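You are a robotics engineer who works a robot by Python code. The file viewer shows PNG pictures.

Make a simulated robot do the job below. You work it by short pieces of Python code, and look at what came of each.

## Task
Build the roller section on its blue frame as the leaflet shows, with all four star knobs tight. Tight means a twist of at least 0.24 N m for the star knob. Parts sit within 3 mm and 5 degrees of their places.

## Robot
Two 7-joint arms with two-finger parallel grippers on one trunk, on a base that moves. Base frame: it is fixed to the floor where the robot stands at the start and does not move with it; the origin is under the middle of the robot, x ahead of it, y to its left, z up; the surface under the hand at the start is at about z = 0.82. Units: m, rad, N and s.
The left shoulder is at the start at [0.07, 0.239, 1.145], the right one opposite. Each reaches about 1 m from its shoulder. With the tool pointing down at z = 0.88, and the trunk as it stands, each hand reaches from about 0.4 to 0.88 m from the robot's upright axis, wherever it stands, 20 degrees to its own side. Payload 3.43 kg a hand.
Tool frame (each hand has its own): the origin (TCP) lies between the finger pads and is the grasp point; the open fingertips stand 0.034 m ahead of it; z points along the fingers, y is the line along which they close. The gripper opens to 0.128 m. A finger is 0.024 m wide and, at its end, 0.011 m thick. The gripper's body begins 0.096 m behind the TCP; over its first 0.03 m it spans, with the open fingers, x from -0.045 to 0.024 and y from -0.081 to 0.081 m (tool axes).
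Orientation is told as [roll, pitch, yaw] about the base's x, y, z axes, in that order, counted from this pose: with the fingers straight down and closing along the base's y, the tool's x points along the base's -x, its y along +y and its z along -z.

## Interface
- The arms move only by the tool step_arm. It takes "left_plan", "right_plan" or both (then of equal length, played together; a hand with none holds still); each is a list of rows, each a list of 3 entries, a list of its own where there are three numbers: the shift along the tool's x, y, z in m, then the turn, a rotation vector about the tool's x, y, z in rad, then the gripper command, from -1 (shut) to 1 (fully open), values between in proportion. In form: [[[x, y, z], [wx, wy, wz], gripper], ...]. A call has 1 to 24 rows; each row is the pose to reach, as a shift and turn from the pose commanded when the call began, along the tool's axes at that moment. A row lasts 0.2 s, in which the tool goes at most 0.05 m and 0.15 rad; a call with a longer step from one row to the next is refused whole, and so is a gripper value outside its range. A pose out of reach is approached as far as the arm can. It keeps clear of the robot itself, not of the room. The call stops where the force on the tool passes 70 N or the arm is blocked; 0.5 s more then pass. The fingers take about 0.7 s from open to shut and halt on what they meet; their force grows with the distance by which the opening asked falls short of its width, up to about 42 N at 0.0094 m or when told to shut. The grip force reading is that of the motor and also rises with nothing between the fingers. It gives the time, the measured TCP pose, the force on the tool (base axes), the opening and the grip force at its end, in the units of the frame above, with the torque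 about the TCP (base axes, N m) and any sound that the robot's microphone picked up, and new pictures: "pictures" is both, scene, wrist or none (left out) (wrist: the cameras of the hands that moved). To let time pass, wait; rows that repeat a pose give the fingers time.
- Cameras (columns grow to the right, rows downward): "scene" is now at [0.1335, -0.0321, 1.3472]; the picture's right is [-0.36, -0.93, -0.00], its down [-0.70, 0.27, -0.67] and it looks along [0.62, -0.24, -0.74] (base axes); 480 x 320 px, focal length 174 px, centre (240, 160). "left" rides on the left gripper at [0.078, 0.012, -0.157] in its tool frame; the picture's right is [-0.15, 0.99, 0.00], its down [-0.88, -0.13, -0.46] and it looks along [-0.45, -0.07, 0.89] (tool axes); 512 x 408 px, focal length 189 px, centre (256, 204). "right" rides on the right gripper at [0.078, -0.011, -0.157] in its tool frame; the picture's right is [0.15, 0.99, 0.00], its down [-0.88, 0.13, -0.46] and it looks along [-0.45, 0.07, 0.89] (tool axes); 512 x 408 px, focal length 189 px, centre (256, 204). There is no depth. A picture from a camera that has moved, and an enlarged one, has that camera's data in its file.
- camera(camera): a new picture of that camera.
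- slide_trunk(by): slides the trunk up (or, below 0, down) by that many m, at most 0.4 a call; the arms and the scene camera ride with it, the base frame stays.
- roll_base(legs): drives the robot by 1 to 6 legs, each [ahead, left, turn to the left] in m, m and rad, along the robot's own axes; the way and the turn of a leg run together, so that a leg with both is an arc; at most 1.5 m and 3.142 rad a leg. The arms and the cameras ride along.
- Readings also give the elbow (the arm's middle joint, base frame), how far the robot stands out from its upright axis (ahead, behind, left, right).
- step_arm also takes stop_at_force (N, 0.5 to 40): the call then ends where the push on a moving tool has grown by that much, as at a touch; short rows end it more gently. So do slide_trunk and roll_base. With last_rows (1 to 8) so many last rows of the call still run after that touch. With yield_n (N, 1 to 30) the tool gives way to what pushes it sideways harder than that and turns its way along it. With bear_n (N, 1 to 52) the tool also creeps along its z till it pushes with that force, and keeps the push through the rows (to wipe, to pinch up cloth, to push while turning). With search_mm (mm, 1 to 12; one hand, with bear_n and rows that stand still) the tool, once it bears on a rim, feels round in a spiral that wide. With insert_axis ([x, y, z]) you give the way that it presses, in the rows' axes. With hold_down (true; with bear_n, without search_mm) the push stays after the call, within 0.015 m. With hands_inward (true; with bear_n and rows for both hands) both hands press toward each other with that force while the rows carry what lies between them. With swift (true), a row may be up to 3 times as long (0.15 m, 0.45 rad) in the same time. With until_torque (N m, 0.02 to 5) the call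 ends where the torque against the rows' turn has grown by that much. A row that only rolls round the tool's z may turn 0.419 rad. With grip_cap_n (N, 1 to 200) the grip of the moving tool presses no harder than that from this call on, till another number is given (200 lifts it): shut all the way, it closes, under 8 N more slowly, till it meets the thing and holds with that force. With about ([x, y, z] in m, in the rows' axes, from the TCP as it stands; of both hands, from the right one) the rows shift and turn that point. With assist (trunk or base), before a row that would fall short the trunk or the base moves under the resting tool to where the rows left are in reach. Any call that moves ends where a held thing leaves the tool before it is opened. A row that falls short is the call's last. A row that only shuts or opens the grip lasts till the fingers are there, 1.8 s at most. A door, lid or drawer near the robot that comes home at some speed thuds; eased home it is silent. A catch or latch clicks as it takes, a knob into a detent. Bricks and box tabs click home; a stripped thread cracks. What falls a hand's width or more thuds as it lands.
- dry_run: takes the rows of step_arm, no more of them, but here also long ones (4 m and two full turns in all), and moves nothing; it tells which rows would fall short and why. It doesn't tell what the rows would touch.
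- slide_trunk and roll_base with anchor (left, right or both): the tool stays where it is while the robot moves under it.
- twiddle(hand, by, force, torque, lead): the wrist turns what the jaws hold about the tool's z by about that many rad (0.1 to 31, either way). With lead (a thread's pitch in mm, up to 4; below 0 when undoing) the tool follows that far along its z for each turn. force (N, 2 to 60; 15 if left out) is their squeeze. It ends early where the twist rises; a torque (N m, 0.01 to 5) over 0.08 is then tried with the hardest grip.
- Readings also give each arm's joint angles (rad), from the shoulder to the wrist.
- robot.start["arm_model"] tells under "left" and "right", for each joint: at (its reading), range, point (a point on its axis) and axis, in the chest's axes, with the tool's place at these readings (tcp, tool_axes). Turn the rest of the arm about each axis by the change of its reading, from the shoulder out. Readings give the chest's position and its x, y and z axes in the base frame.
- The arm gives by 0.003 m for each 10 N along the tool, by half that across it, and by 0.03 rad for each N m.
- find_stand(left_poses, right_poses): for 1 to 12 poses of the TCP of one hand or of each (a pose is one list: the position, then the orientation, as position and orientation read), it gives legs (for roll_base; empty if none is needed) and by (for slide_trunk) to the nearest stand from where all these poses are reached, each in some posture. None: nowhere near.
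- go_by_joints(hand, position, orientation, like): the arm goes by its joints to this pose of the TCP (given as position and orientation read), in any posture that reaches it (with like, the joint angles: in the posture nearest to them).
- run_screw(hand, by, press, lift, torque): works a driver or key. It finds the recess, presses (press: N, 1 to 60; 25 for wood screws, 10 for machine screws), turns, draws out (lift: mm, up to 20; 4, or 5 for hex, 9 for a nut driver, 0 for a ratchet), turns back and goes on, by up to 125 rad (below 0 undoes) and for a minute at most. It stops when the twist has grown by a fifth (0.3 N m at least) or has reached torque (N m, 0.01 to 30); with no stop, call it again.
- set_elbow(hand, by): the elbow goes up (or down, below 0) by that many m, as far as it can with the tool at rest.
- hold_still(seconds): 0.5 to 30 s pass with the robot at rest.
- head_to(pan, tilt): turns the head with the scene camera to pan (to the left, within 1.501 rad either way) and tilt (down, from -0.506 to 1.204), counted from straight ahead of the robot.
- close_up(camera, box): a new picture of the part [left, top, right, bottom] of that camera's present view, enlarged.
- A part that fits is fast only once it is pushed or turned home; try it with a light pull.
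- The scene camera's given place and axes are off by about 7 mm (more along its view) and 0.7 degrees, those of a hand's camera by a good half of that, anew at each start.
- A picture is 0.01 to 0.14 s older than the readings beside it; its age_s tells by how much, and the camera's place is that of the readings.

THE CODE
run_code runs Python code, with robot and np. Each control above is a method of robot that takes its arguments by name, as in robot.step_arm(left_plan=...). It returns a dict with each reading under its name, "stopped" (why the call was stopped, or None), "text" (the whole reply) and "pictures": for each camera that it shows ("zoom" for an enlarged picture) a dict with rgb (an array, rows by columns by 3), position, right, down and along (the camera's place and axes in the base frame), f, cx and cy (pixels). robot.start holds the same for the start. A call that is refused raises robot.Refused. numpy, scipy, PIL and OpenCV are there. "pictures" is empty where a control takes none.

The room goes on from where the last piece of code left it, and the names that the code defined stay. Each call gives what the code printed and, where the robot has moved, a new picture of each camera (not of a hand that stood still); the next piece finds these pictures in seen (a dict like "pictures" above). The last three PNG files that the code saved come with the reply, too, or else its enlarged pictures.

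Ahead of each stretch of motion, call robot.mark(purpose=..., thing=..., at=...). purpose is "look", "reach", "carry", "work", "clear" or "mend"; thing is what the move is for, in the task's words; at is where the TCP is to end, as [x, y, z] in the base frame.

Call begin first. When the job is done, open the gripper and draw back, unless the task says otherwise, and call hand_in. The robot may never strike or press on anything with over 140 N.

Request:
begin()

```text
The code runs in /workdir/runs/start0.
time: 0.0
left_position: [0.5219, 0.0264, 1.1694]
left_orientation: [0.003, 0.002, 0.001]
left_force: [-0.3, 0.7, 0.2]
left_ft_torque: [0.01, -0.02, -0.01]
left_finger_gap: 0.1283
left_gripper_force: 0.0
left_joint angles: [1.805, 0.276, -1.148, 1.693, -1.262, 2.009, -1.606]
left_elbow: [0.476, 0.3286, 1.2563]
right_position: [0.4415, -0.4448, 1.1703]
right_orientation: [0.002, 0.001, -0.002]
right_force: [-0.2, 0.0, -0.5]
right_ft_torque: [0.02, 0.02, 0.01]
right_finger_gap: 0.1278
right_gripper_force: 0.0
right_joint angles: [-0.14, 2.157, 0.429, 1.927, -0.942, 1.581, -2.611]
right_elbow: [0.1316, -0.5903, 1.3853]
trunk travel left (down, up): [-0.625, 0.315]
robot x, y, heading: [0.0019, -0.0005, -0.001]
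stands out: [0.581, 0.299, 0.4, 0.679]
chest position: [0.004, -0.0021, 1.1449]
chest axes: [[1.0, 0.0, -0.0034], [0.0, 1.0, 0.0015], [0.0034, -0.0015, 1.0]]
head pan, tilt: [-0.365, 0.836]
at 0 s; pictures: scene, right, left
```

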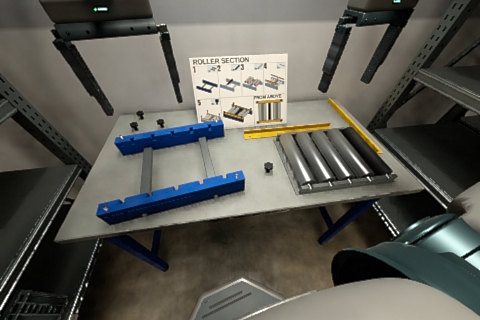

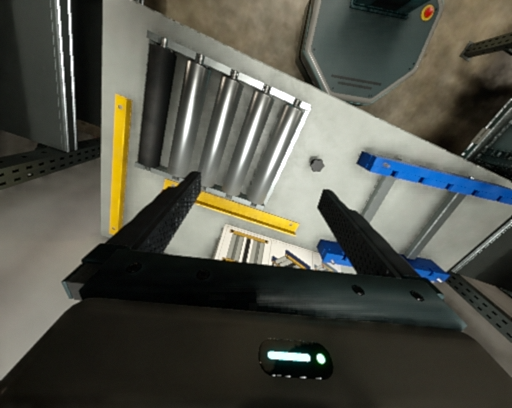

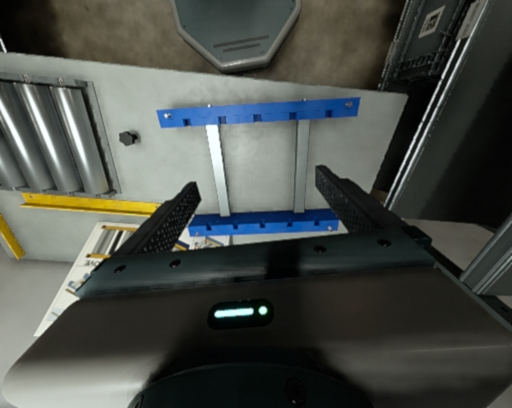

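```python
from PIL import Image
import os
print(robot.start.keys())
print(robot.start['arm_model'])
def save(p,name,scale=1):
    im=Image.fromarray(np.asarray(p['rgb']).astype(np.uint8))
    if scale!=1: im=im.resize((int(im.width*scale),int(im.height*scale)),Image.LANCZOS)
    im.save(name); 
r=robot.close_up(camera='scene',box=[185,50,295,132])
z=r['pictures']['zoom']; print({k:v for k,v in z.items() if k!='rgb'}, z['rgb'].shape)
save(z,'leaf.png')
print(r['text'])
```

```text
dict_keys(['stopped', 'text', 'time', 'left_position', 'left_orientation', 'left_force', 'left_ft_torque', 'left_finger_gap', 'left_gripper_force', 'left_joint angles', 'left_elbow', 'right_position', 'right_orientation', 'right_force', 'right_ft_torque', 'right_finger_gap', 'right_gripper_force', 'right_joint angles', 'right_elbow', 'trunk travel left (down, up)', 'robot x, y, heading', 'stands out', 'chest position', 'chest axes', 'head pan, tilt', 'pictures', 'arm_model'])
{'left': {'at': [1.80519, 0.27559, -1.14878, 1.69332, -1.2617, 2.00957, -1.60588], 'range': [[-1.15192, 2.96706], [-0.40143, 2.56563], [-2.56563, 2.56563], [0.03491, 2.51327], [-2.86234, 2.86234], [-2.00713, 2.00713], [-3.00197, 3.00197]], 'point': [[0.0661, 0.165, 0.0003], [0.0661, 0.2412, 0.0002], [0.1863, 0.2762, 0.0293], [0.4714, 0.3292, 0.1121], [0.5055, 0.2372, 0.1672], [0.5122, 0.0303, 0.2649], [0.5125, 0.0302, 0.2099]], 'axis': [[0.0, -1.0, 0.0015], [-0.2355, 0.0015, 0.9719], [-0.9352, -0.2724, -0.2262], [0.3232, -0.3955, -0.8597], [-0.0294, 0.9039, -0.4268], [0.9994, 0.0352, 0.0057], [-0.0058, 0.0019, 1.0]], 'slides': [False, False, False, False, False, False, False], 'tcp': [0.5136, 0.0299, 0.0289], 'tool_axes': [[-1.0, 0.0, -0.0058], [0.0, 1.0, -0.0019], [0.0058, -0.0019, -1.0]]}, 'right': {'at': [-0.13945, 2.15635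, 0.42883, 1.92754, -0.94283, 1.58092, -2.61084], 'range': [[-1.15192, 2.96706], [-0.40143, 2.56563], [-2.56563, 2.56563], [0.03491, 2.51327], [-2.86234, 2.86234], [-2.00713, 2.00713], [-3.00197, 3.00197]], 'point': [[0.0661, -0.1616, 0.0008], [0.0661, -0.2377, 0.0009], [0.0757, -0.3447, 0.0715], [0.1291, -0.5869, 0.2432], [0.2351, -0.5552, 0.264], [0.4324, -0.4393, 0.2673], [0.4327, -0.4394, 0.2123]], 'axis': [[0.0, -1.0, 0.0015], [-0.9908, 0.0002, 0.1356], [0.0749, -0.8326, 0.5488], [-0.3092, 0.5039, 0.8066], [0.8622, 0.5064, 0.0141], [-0.5064, 0.8623, -0.0044], [0.0057, -0.0018, -1.0]], 'slides': [False, False, False, False, False, False, False], 'tcp': [0.4338, -0.4397, 0.0313], 'tool_axes': [[-1.0, -0.0004, -0.0057], [-0.0003, 1.0, -0.0018], [0.0057, -0.0018, -1.0]]}}
{'position': array([ 0.1335, -0.0321,  1.3472]), 'right': array([-3.562e-01, -9.344e-01, -2.000e-04]), 'down': array([-0.6961,  0.2655, -0.6671]), 'along': array([ 0.6234, -0.2375, -0.745 ]), 'f': 677.3, 'cx': 240.0, 'cy': 429.3, 'age_s': 0.044} (320, 480, 3)
3.90 times; it has an f, cx and cy of its own
at 0 s; pictures: leaf.png
```

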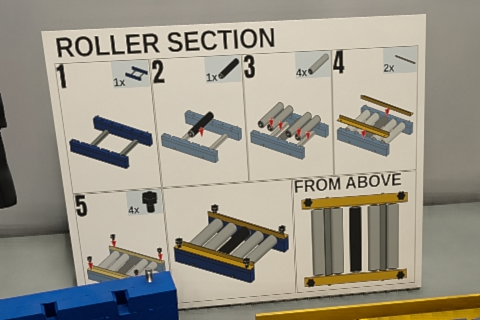

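```python
def zoom(cam,box,name,scale=2):
    r=robot.close_up(camera=cam,box=box); z=r['pictures']['zoom']; save(z,name,scale); return z
z=zoom('scene',[215,55,290,105],'a.png',2.5)
z=zoom('scene',[215,85,290,135],'b.png',2.5)
z=zoom('scene',[185,75,260,125],'c.png',2.5)
```

```text
at 0 s; pictures: a.png, b.png, c.png
```

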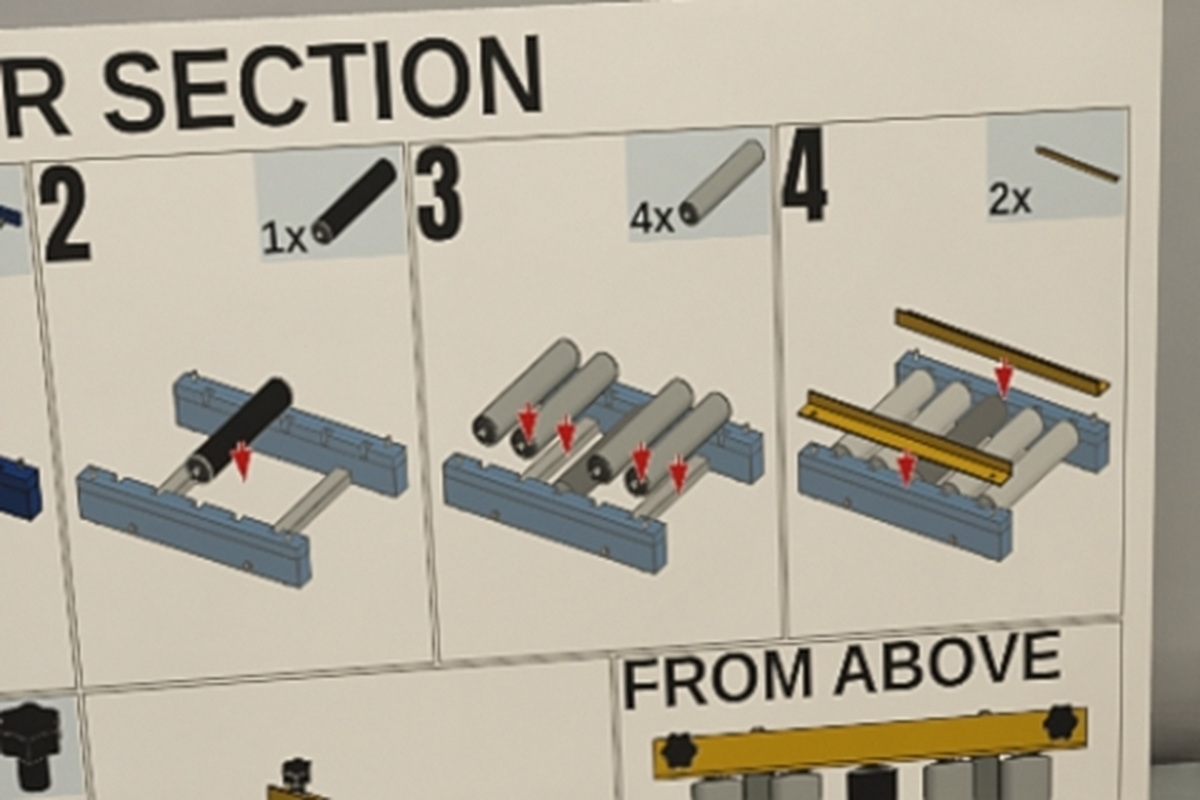

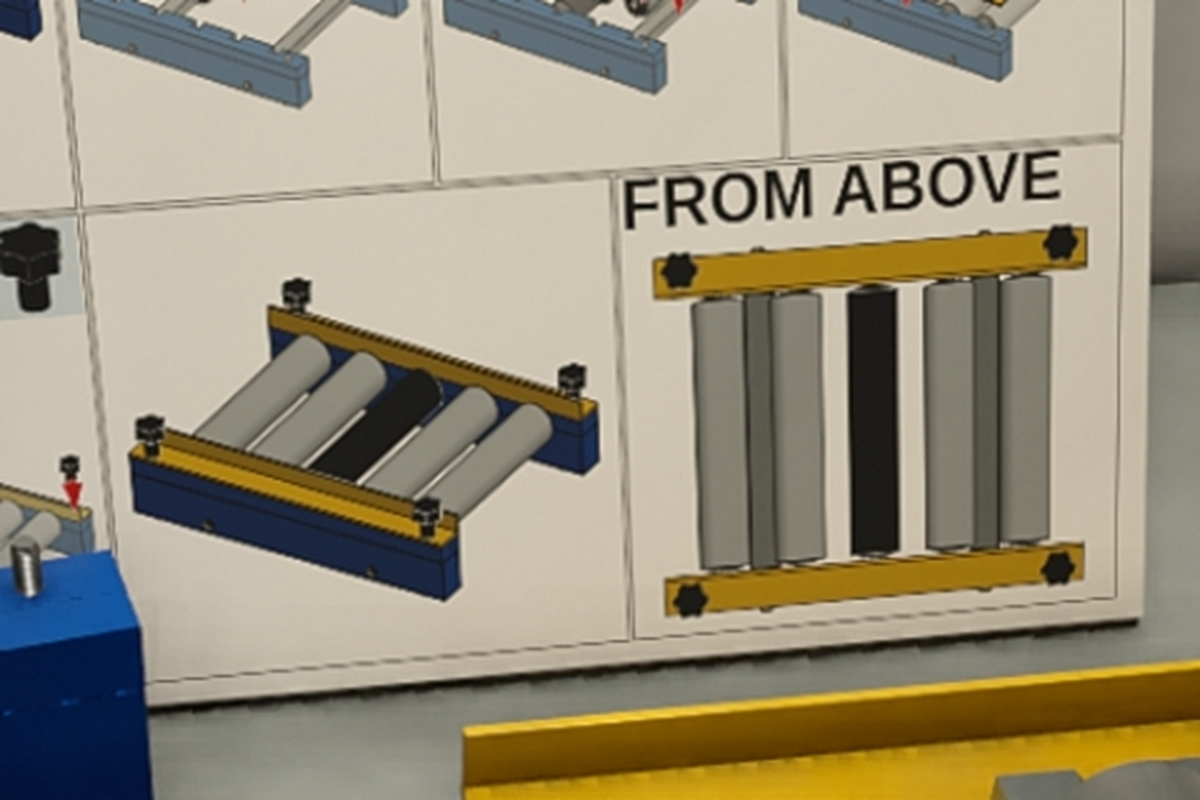

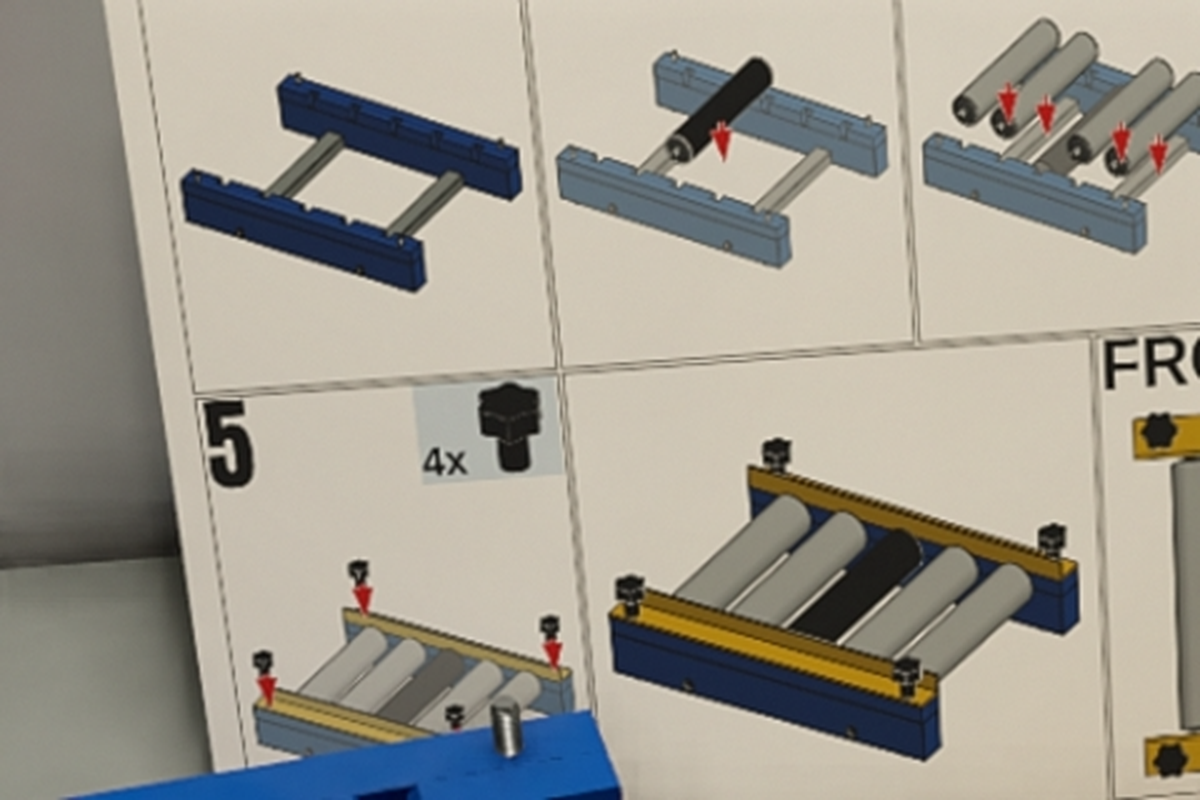

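```python
S={}
S['frame']=zoom('scene',[85,105,255,230],'a.png',2.5)
S['tray']=zoom('scene',[240,90,410,205],'b.png',2.5)
S['knobs']=zoom('scene',[100,95,190,160],'c.png',2.5)
```

```text
at 0 s; pictures: a.png, b.png, c.png
```

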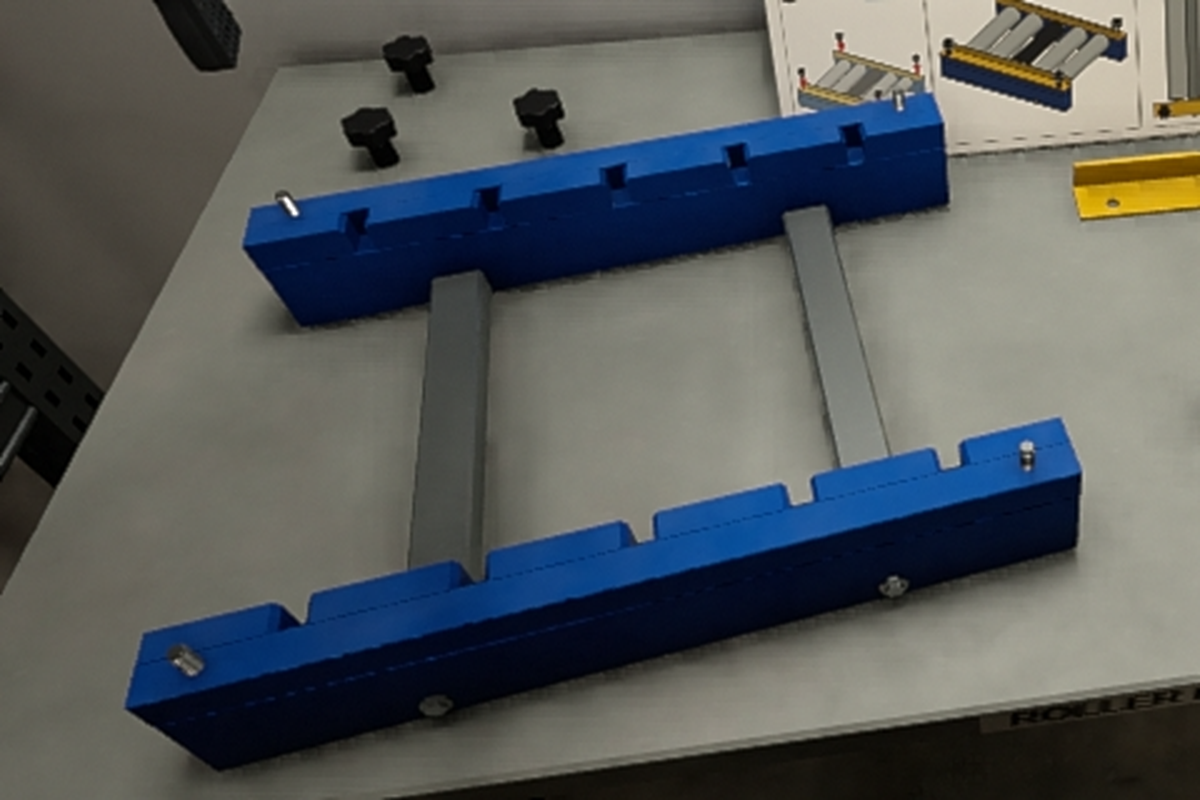

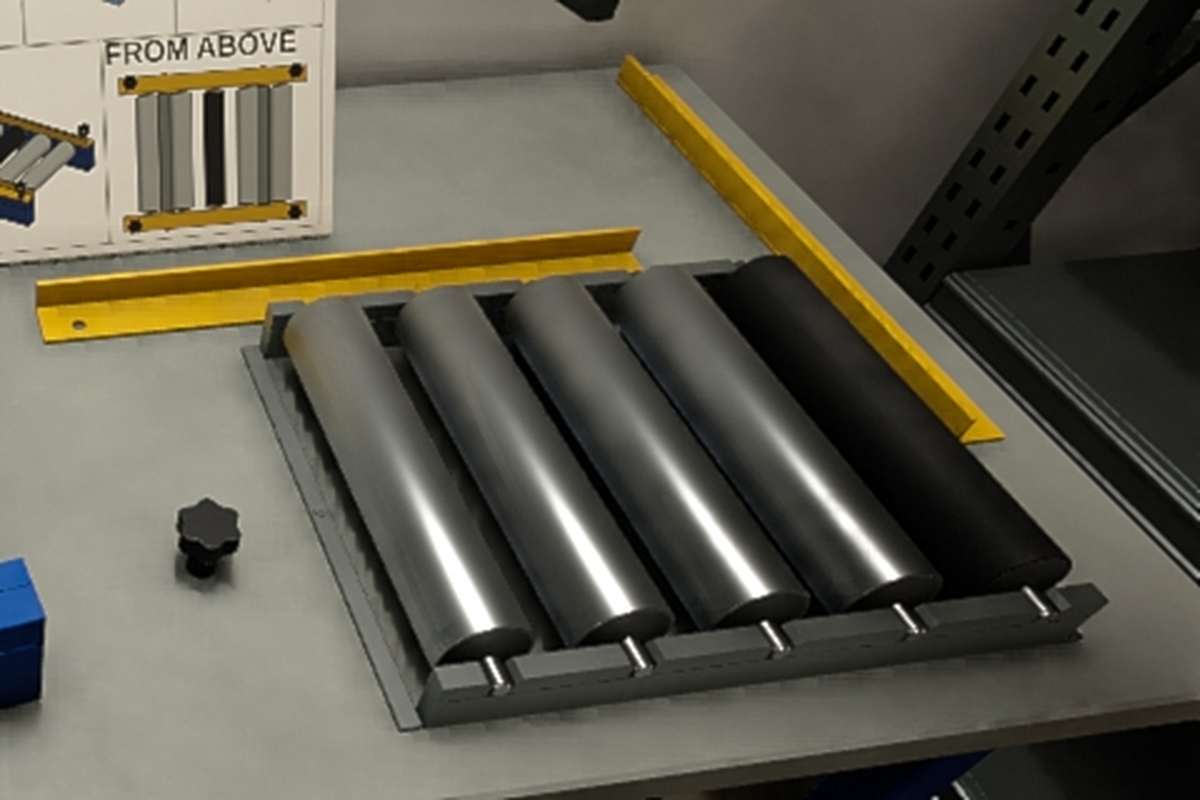

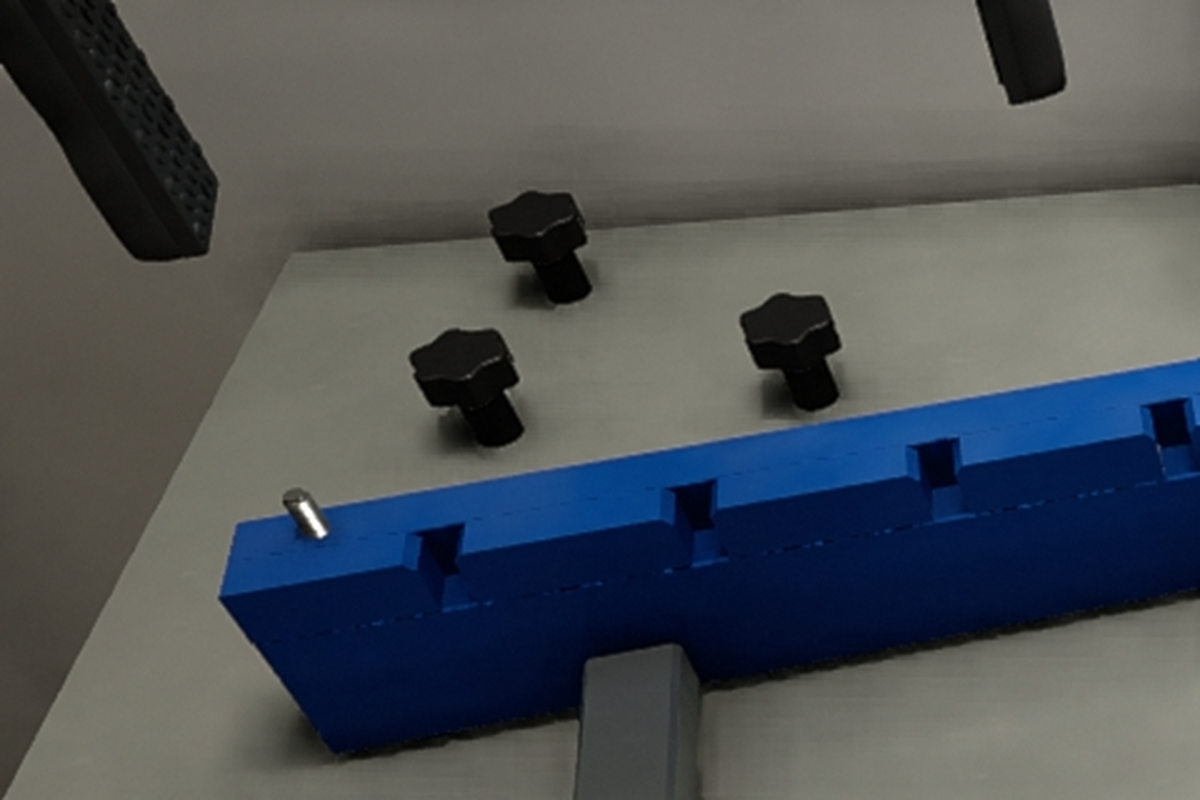

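```python
S['L1']=zoom('left',[145,85,375,245],'a.png',2.5)
S['R1']=zoom('right',[95,25,335,255],'b.png',2.5)
S['R2']=zoom('right',[290,130,480,290],'c.png',2.5)
for k in S: print(k,{a:b for a,b in S[k].items() if a!='rgb'},S[k]['rgb'].shape)
```

```text
frame {'position': array([ 0.1335, -0.0321,  1.3472]), 'right': array([-3.562e-01, -9.344e-01, -2.000e-04]), 'down': array([-0.6961,  0.2655, -0.6671]), 'along': array([ 0.6234, -0.2375, -0.745 ]), 'f': 444.3, 'cx': 419.2, 'cy': 140.8, 'age_s': 0.044} (320, 480, 3)
tray {'position': array([ 0.1335, -0.0321,  1.3472]), 'right': array([-3.562e-01, -9.344e-01, -2.000e-04]), 'down': array([-0.6961,  0.2655, -0.6671]), 'along': array([ 0.6234, -0.2375, -0.745 ]), 'f': 482.9, 'cx': 3.5, 'cy': 194.8, 'age_s': 0.044} (320, 480, 3)
knobs {'position': array([ 0.1335, -0.0321,  1.3472]), 'right': array([-3.562e-01, -9.344e-01, -2.000e-04]), 'down': array([-0.6961,  0.2655, -0.6671]), 'along': array([ 0.6234, -0.2375, -0.745 ]), 'f': 854.4, 'cx': 707.7, 'cy': 320.0, 'age_s': 0.044} (320, 480, 3)
L1 {'position': array([0.4443, 0.0379, 1.3262]), 'right': array([0.1457, 0.9893, 0.0017]), 'down': array([ 0.8813, -0.1305,  0.4541]), 'along': array([ 0.4495, -0.0646, -0.891 ]), 'f': 421.1, 'cx': 247.1, 'cy': 290.8, 'age_s': 0.035} (408, 512, 3)
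R1 {'position': array([ 0.3649, -0.4553,  1.3283]), 'right': array([-0.1464,  0.9892,  0.0026]), 'down': array([0.8816, 0.1294, 0.454 ]), 'along': array([ 0.4488,  0.0688, -0.8911]), 'f': 335.6, 'cx': 328.7, 'cy': 317.5, 'age_s': 0.055} (408, 512, 3)
R2 {'position': array([ 0.3649, -0.4553,  1.3283]), 'right': array([-0.1464,  0.9892,  0.0026]), 'down': array([0.8816, 0.1294, 0.454 ]), 'along': array([ 0.4488,  0.0688, -0.8911]), 'f': 482.4, 'cx': -72.9, 'cy': 188.7, 'age_s': 0.055} (408, 512, 3)
at 0 s; pictures: a.png, b.png, c.png
```

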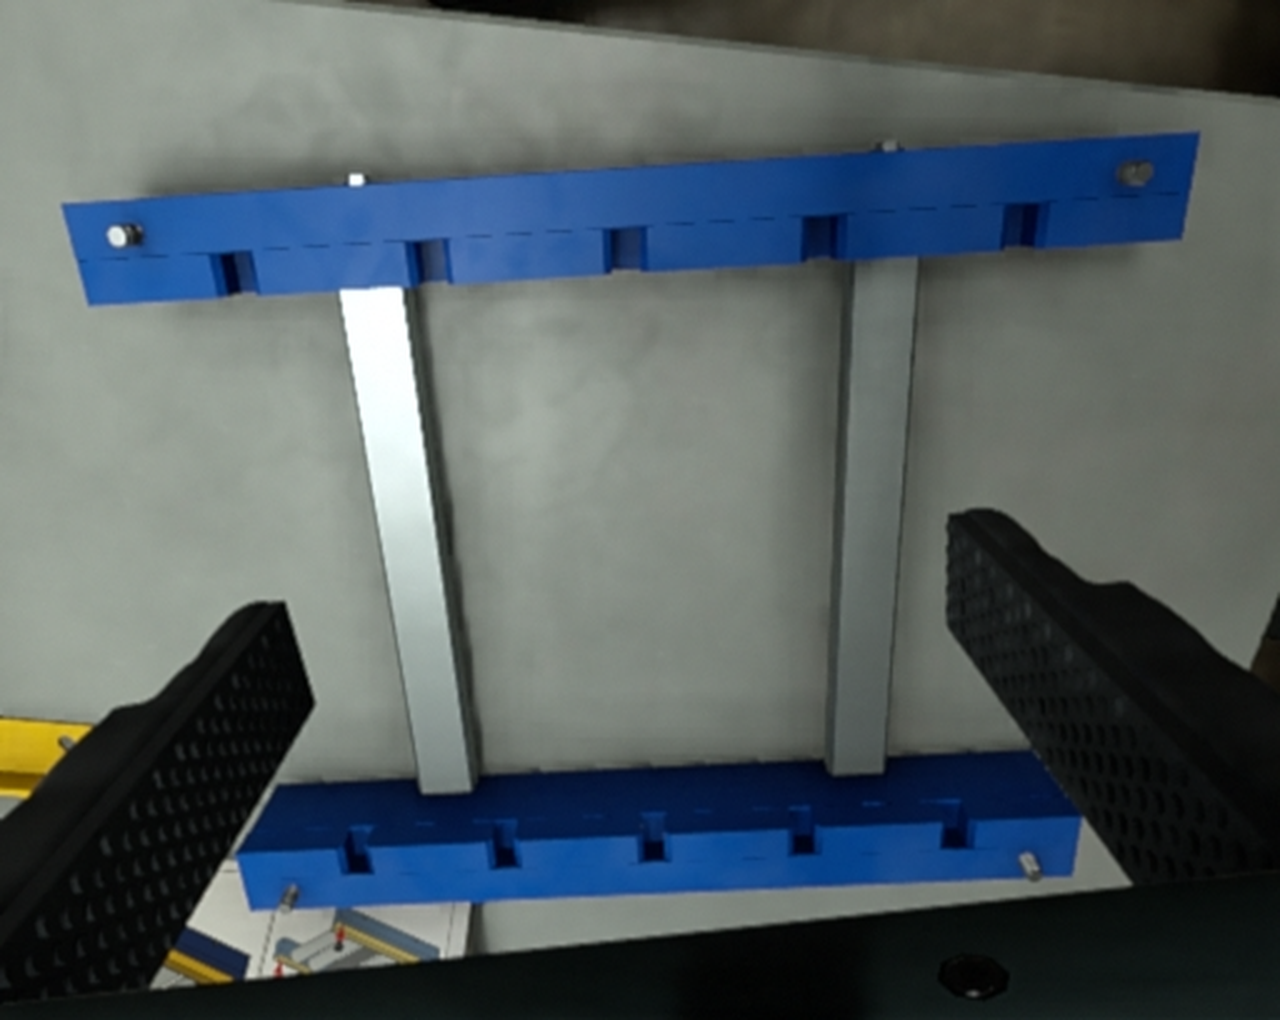

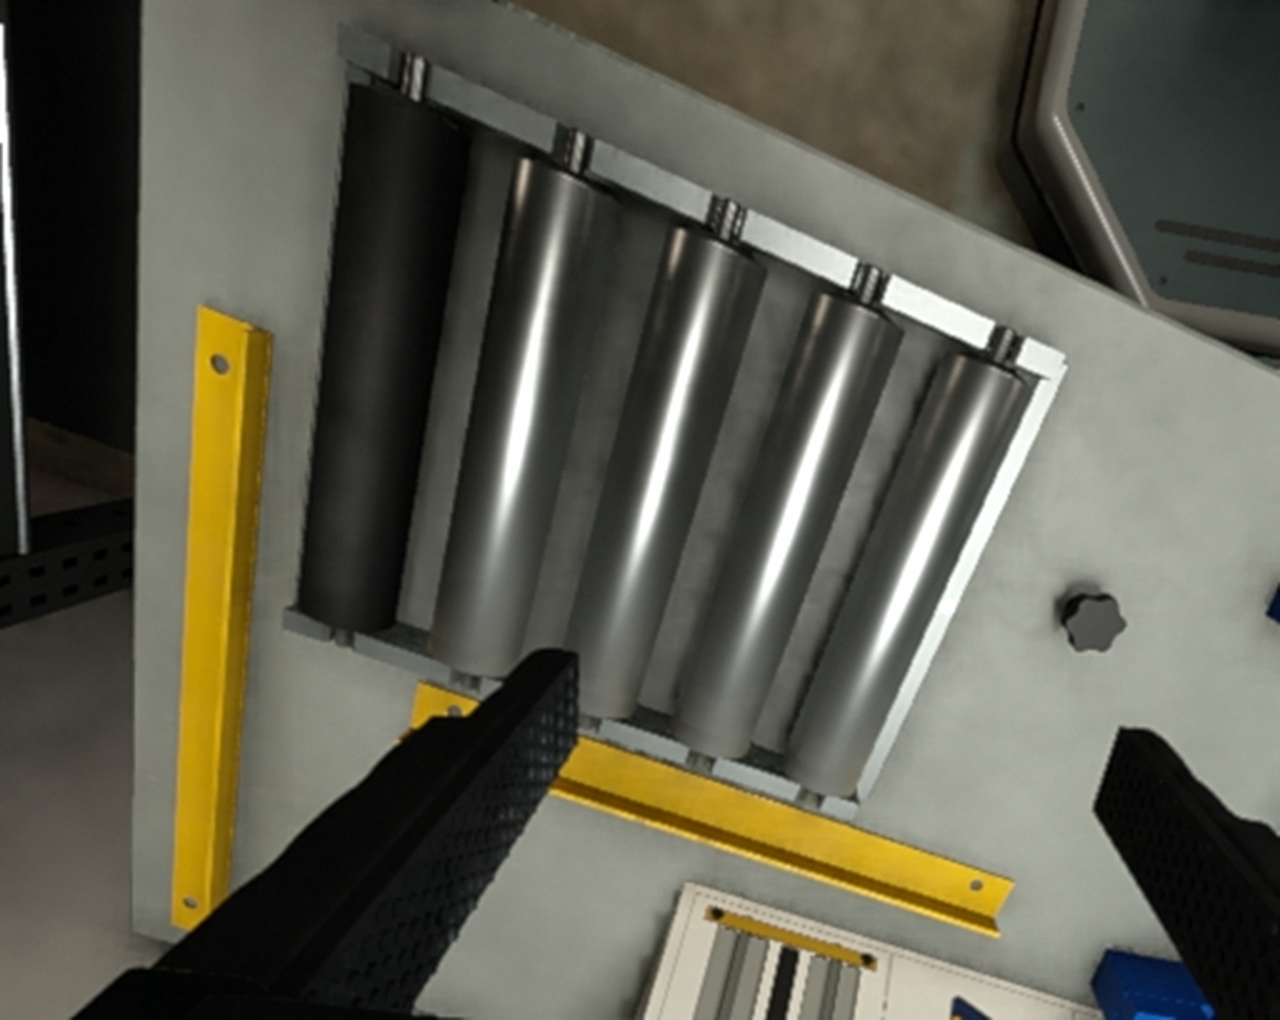

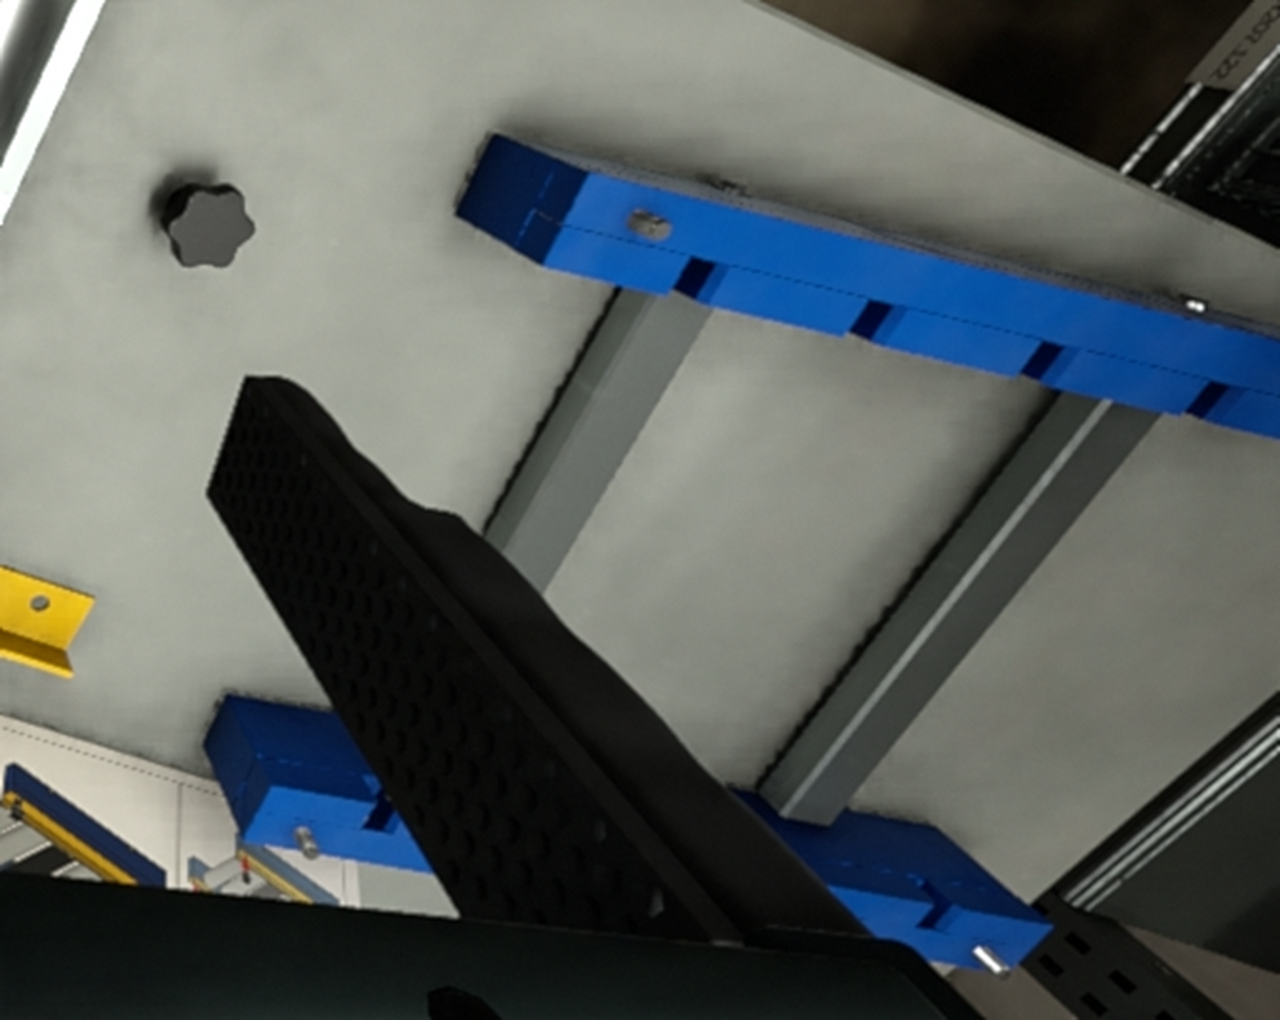

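```python
np.set_printoptions(precision=4,suppress=True,linewidth=160)
def ray(p,u,v,s=2.5):
    d=np.array(p['along'])+np.array(p['right'])*(u/s-p['cx'])/p['f']+np.array(p['down'])*(v/s-p['cy'])/p['f']
    return np.array(p['position']),d/np.linalg.norm(d)
def onz(p,u,v,z,s=2.5):
    o,d=ray(p,u,v,s); return o+d*(z-o[2])/d[2]
def tri(obs,s=2.5):
    A=np.zeros((3,3));b=np.zeros(3);rs=[]
    for p,u,v in obs:
        if isinstance(p,str): p=S[p]
        o,d=ray(p,u,v,s);M=np.eye(3)-np.outer(d,d);A+=M;b+=M@o;rs.append((o,M))
    x=np.linalg.solve(A,b)
    return x,[round(float(np.linalg.norm(M@(x-o)))*1000,1) for o,M in rs]
def proj(p,X,s=1):
    d=np.asarray(X)-p['position'];zz=d@p['along']
    return np.stack([(d@p['right']/zz*p['f']+p['cx'])*s,(d@p['down']/zz*p['f']+p['cy'])*s],-1)
P={
'NLo':[('frame',126,708),('L1',1200,131)],
'NLi':[('frame',143,633),('L1',1182,239)],
'NRi':[('frame',1060,418),('L1',88,305),('R2',541,263)],
'NRo':[('frame',1082,473),('L1',62,204),('R2',588,172)],
'FLi':[('frame',243,246),('L1',1081,817),('R2',1051,927)],
'FLo':[('frame',250,208),('L1',1073,875)],
'FRi':[('frame',944,123),('L1',238,853),('R2',270,785)],
'FRo':[('frame',932,92),('L1',250,910),('R2',243,841)],
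'knob0':[('tray',208,522),('R1',1094,623),('R2',210,226)],
'railA_c1':[('tray',44,342),('R1',1014,881),('R2',95,597)],
'railA_h1':[('tray',79,325),('R1',976,885),('R2',40,603)],
'railA_top1':[('tray',36,282),('R1',998,936),('R2',73,675)],
'railB_c1':[('tray',1004,438),('R1',198,305)],
'railB_top1':[('tray',975,420),('R1',273,333)],
'FRi_bot':[('frame',948,205),('L1',277,785),('R2',227,696)],
'ax1':[('tray',500,688),('R1',1009,329)],
'ax2':[('tray',645,668),('R1',875,268)],
'ax3':[('tray',783,649),('R1',733,202)],
'ax4':[('tray',918,630),('R1',580,132)],
'ax5':[('tray',1048,612),('R1',417,56)],
}
for k,o in P.items():
    print(k,*tri(o))
```

```text
NLo [0.4546 0.2491 0.9041] [5.9, 5.9]
NLi [0.4886 0.2456 0.9064] [6.5, 6.5]
NRi [ 0.458  -0.1664  0.8981] [5.8, 4.6, 3.9]
NRo [ 0.4235 -0.1637  0.8972] [4.8, 4.4, 3.4]
FLi [0.7442 0.2263 0.9   ] [11.8, 8.2, 4.0]
FLo [0.7496 0.2126 0.9286] [8.6, 8.6]
FRi [ 0.7105 -0.1866  0.8993] [9.7, 8.6, 5.3]
FRo [ 0.7435 -0.1895  0.9012] [10.3, 8.9, 5.5]
knob0 [ 0.474  -0.2794  0.8588] [7.0, 3.5, 3.5]
railA_c1 [ 0.6731 -0.2674  0.8223] [7.8, 3.9, 3.9]
railA_h1 [ 0.6793 -0.2943  0.824 ] [7.4, 3.8, 3.7]
railA_top1 [ 0.7069 -0.2747  0.8438] [7.9, 3.9, 4.2]
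railB_c1 [ 0.3882 -0.7718  0.829 ] [5.3, 5.3]
railB_top1 [ 0.391  -0.7198  0.8612] [1.7, 1.7]
FRi_bot [ 0.7108 -0.1856  0.8313] [9.4, 8.2, 5.4]
ax1 [ 0.3383 -0.3632  0.8556] [3.8, 3.8]
ax2 [ 0.3226 -0.4335  0.8579] [3.3, 3.3]
ax3 [ 0.307  -0.5027  0.8593] [3.5, 3.5]
ax4 [ 0.2917 -0.5724  0.8604] [3.8, 3.8]
ax5 [ 0.2763 -0.6413  0.8615] [4.5, 4.5]
at 0 s; pictures: none, as the robot has not moved
```

```python
import time, cv2
from PIL import ImageDraw
SZ={'scene':(480,320),'left':(512,408),'right':(512,408)}
def full(cam):
    return robot.camera(camera=cam)['pictures'][cam]
def z6(cam,base,X=None,uv=None,k=6):
    W,H=SZ[cam]
    if uv is None: uv=proj(base,X)
    w,h=W/k,H/k
    l=min(max(uv[0]-w/2,0),W-w); t=min(max(uv[1]-h/2,0),H-h)
    return robot.close_up(camera=cam,box=[float(l),float(t),float(l+w),float(t+h)])['pictures']['zoom']
def mosaic(cam,box=None,k=6):
    # sharp picture of a part of the view, put together from enlargements
    base=full(cam);W,H=SZ[cam]
    if box is None: box=[0,0,W,H]
    l,t,r,b=[int(round(x)) for x in box]; l=max(l,0);t=max(t,0);r=min(r,W);b=min(b,H)
    out=np.zeros(((b-t)*k,(r-l)*k,3),np.uint8)
    P=dict(base);P['f']=base['f']*k;P['cx']=(base['cx']-l)*k;P['cy']=(base['cy']-t)*k;P['cam']=cam
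    w,h=W/k,H/k
    nx=int(np.ceil((r-l)/(w-3)));ny=int(np.ceil((b-t)/(h-3)))
    for j in range(ny):
        for i in range(nx):
            cu=l+(i+.5)*(r-l)/nx;cv=t+(j+.5)*(b-t)/ny
            z=z6(cam,base,uv=(cu,cv),k=k)
            s=P['f']/z['f']
            M=np.array([[s,0,P['cx']-s*z['cx']+0.5*s-0.5],[0,s,P['cy']-s*z['cy']+0.5*s-0.5]])
            wi=cv2.warpAffine(np.asarray(z['rgb']).astype(np.uint8),M,(out.shape[1],out.shape[0]),flags=cv2.INTER_CUBIC,borderMode=cv2.BORDER_REPLICATE)
            x0=int(i*(r-l)*k/nx);x1=int((i+1)*(r-l)*k/nx);y0=int(j*(b-t)*k/ny);y1=int((j+1)*(b-t)*k/ny)
            out[y0:y1,x0:x1]=wi[y0:y1,x0:x1]
    P['rgb']=out
    return P
t0=time.time()
b=full('scene'); print({a:c for a,c in b.items() if a!='rgb'})
z=z6('scene',b,uv=(100.3,200.7)); print({a:c for a,c in z.items() if a!='rgb'})
V={}
V['s0']=mosaic('scene',[45,0,430,245]); print(time.time()-t0)
save(V['s0'],'a.png',0.7)
```

```text
{'position': array([ 0.1335, -0.0321,  1.3472]), 'right': array([-0.3562, -0.9344, -0.0002]), 'down': array([-0.6961,  0.2655, -0.6671]), 'along': array([ 0.6234, -0.2375, -0.745 ]), 'f': 173.5, 'cx': 240.0, 'cy': 160.0, 'age_s': 0.044}
{'position': array([ 0.1335, -0.0321,  1.3472]), 'right': array([-0.3562, -0.9344, -0.0002]), 'down': array([-0.6961,  0.2655, -0.6671]), 'along': array([ 0.6234, -0.2375, -0.745 ]), 'f': 1040.0, 'cx': 1077.2, 'cy': -83.9, 'age_s': 0.044}
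21.774090051651
at 0 s; pictures: a.png
```

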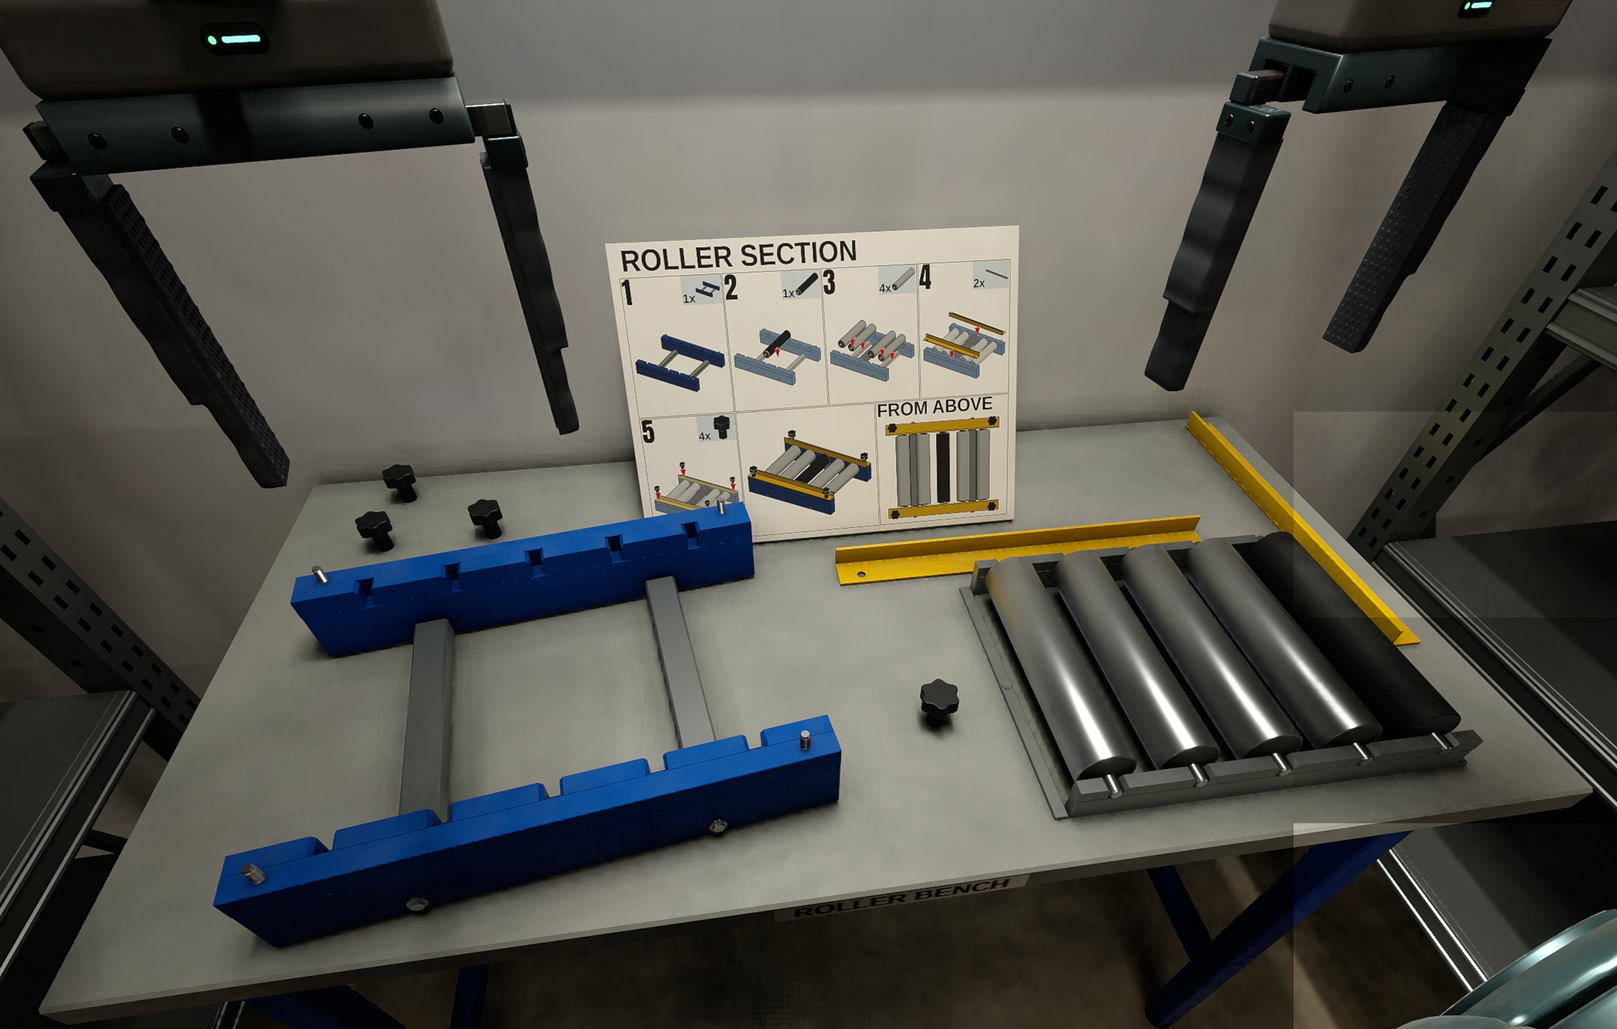

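```python
ST=robot.start
def tag(P,hand,st):
    P['tcp']=np.array(st[hand+'_position']);P['rpy']=np.array(st[hand+'_orientation']);return P
V['l0']=tag(mosaic('left',[0,50,420,290]),'left',ST)
V['r0']=tag(mosaic('right',[90,0,470,290]),'right',ST)
save(V['l0'],'a.png',0.65);save(V['r0'],'b.png',0.7)
for k in V: print(k,{a:c for a,c in V[k].items() if a!='rgb'})
```

```text
s0 {'position': array([ 0.1335, -0.0321,  1.3472]), 'right': array([-0.3562, -0.9344, -0.0002]), 'down': array([-0.6961,  0.2655, -0.6671]), 'along': array([ 0.6234, -0.2375, -0.745 ]), 'f': 1041.0, 'cx': 1170.0, 'cy': 960.0, 'age_s': 0.044, 'cam': 'scene'}
l0 {'position': array([0.4443, 0.0379, 1.3262]), 'right': array([0.1457, 0.9893, 0.0017]), 'down': array([ 0.8813, -0.1305,  0.4541]), 'along': array([ 0.4495, -0.0646, -0.891 ]), 'f': 1135.1999999999998, 'cx': 1536.0, 'cy': 924.0, 'age_s': 0.035, 'cam': 'left', 'tcp': array([0.5219, 0.0264, 1.1694]), 'rpy': array([0.003, 0.002, 0.001])}
r0 {'position': array([ 0.3649, -0.4553,  1.3283]), 'right': array([-0.1464,  0.9892,  0.0026]), 'down': array([0.8816, 0.1294, 0.454 ]), 'along': array([ 0.4488,  0.0688, -0.8911]), 'f': 1135.1999999999998, 'cx': 996.0, 'cy': 1224.0, 'age_s': 0.055, 'cam': 'right', 'tcp': array([ 0.4415, -0.4448,  1.1703]), 'rpy': array([ 0.002,  0.001, -0.002])}
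at 0 s; pictures: a.png, b.png
```

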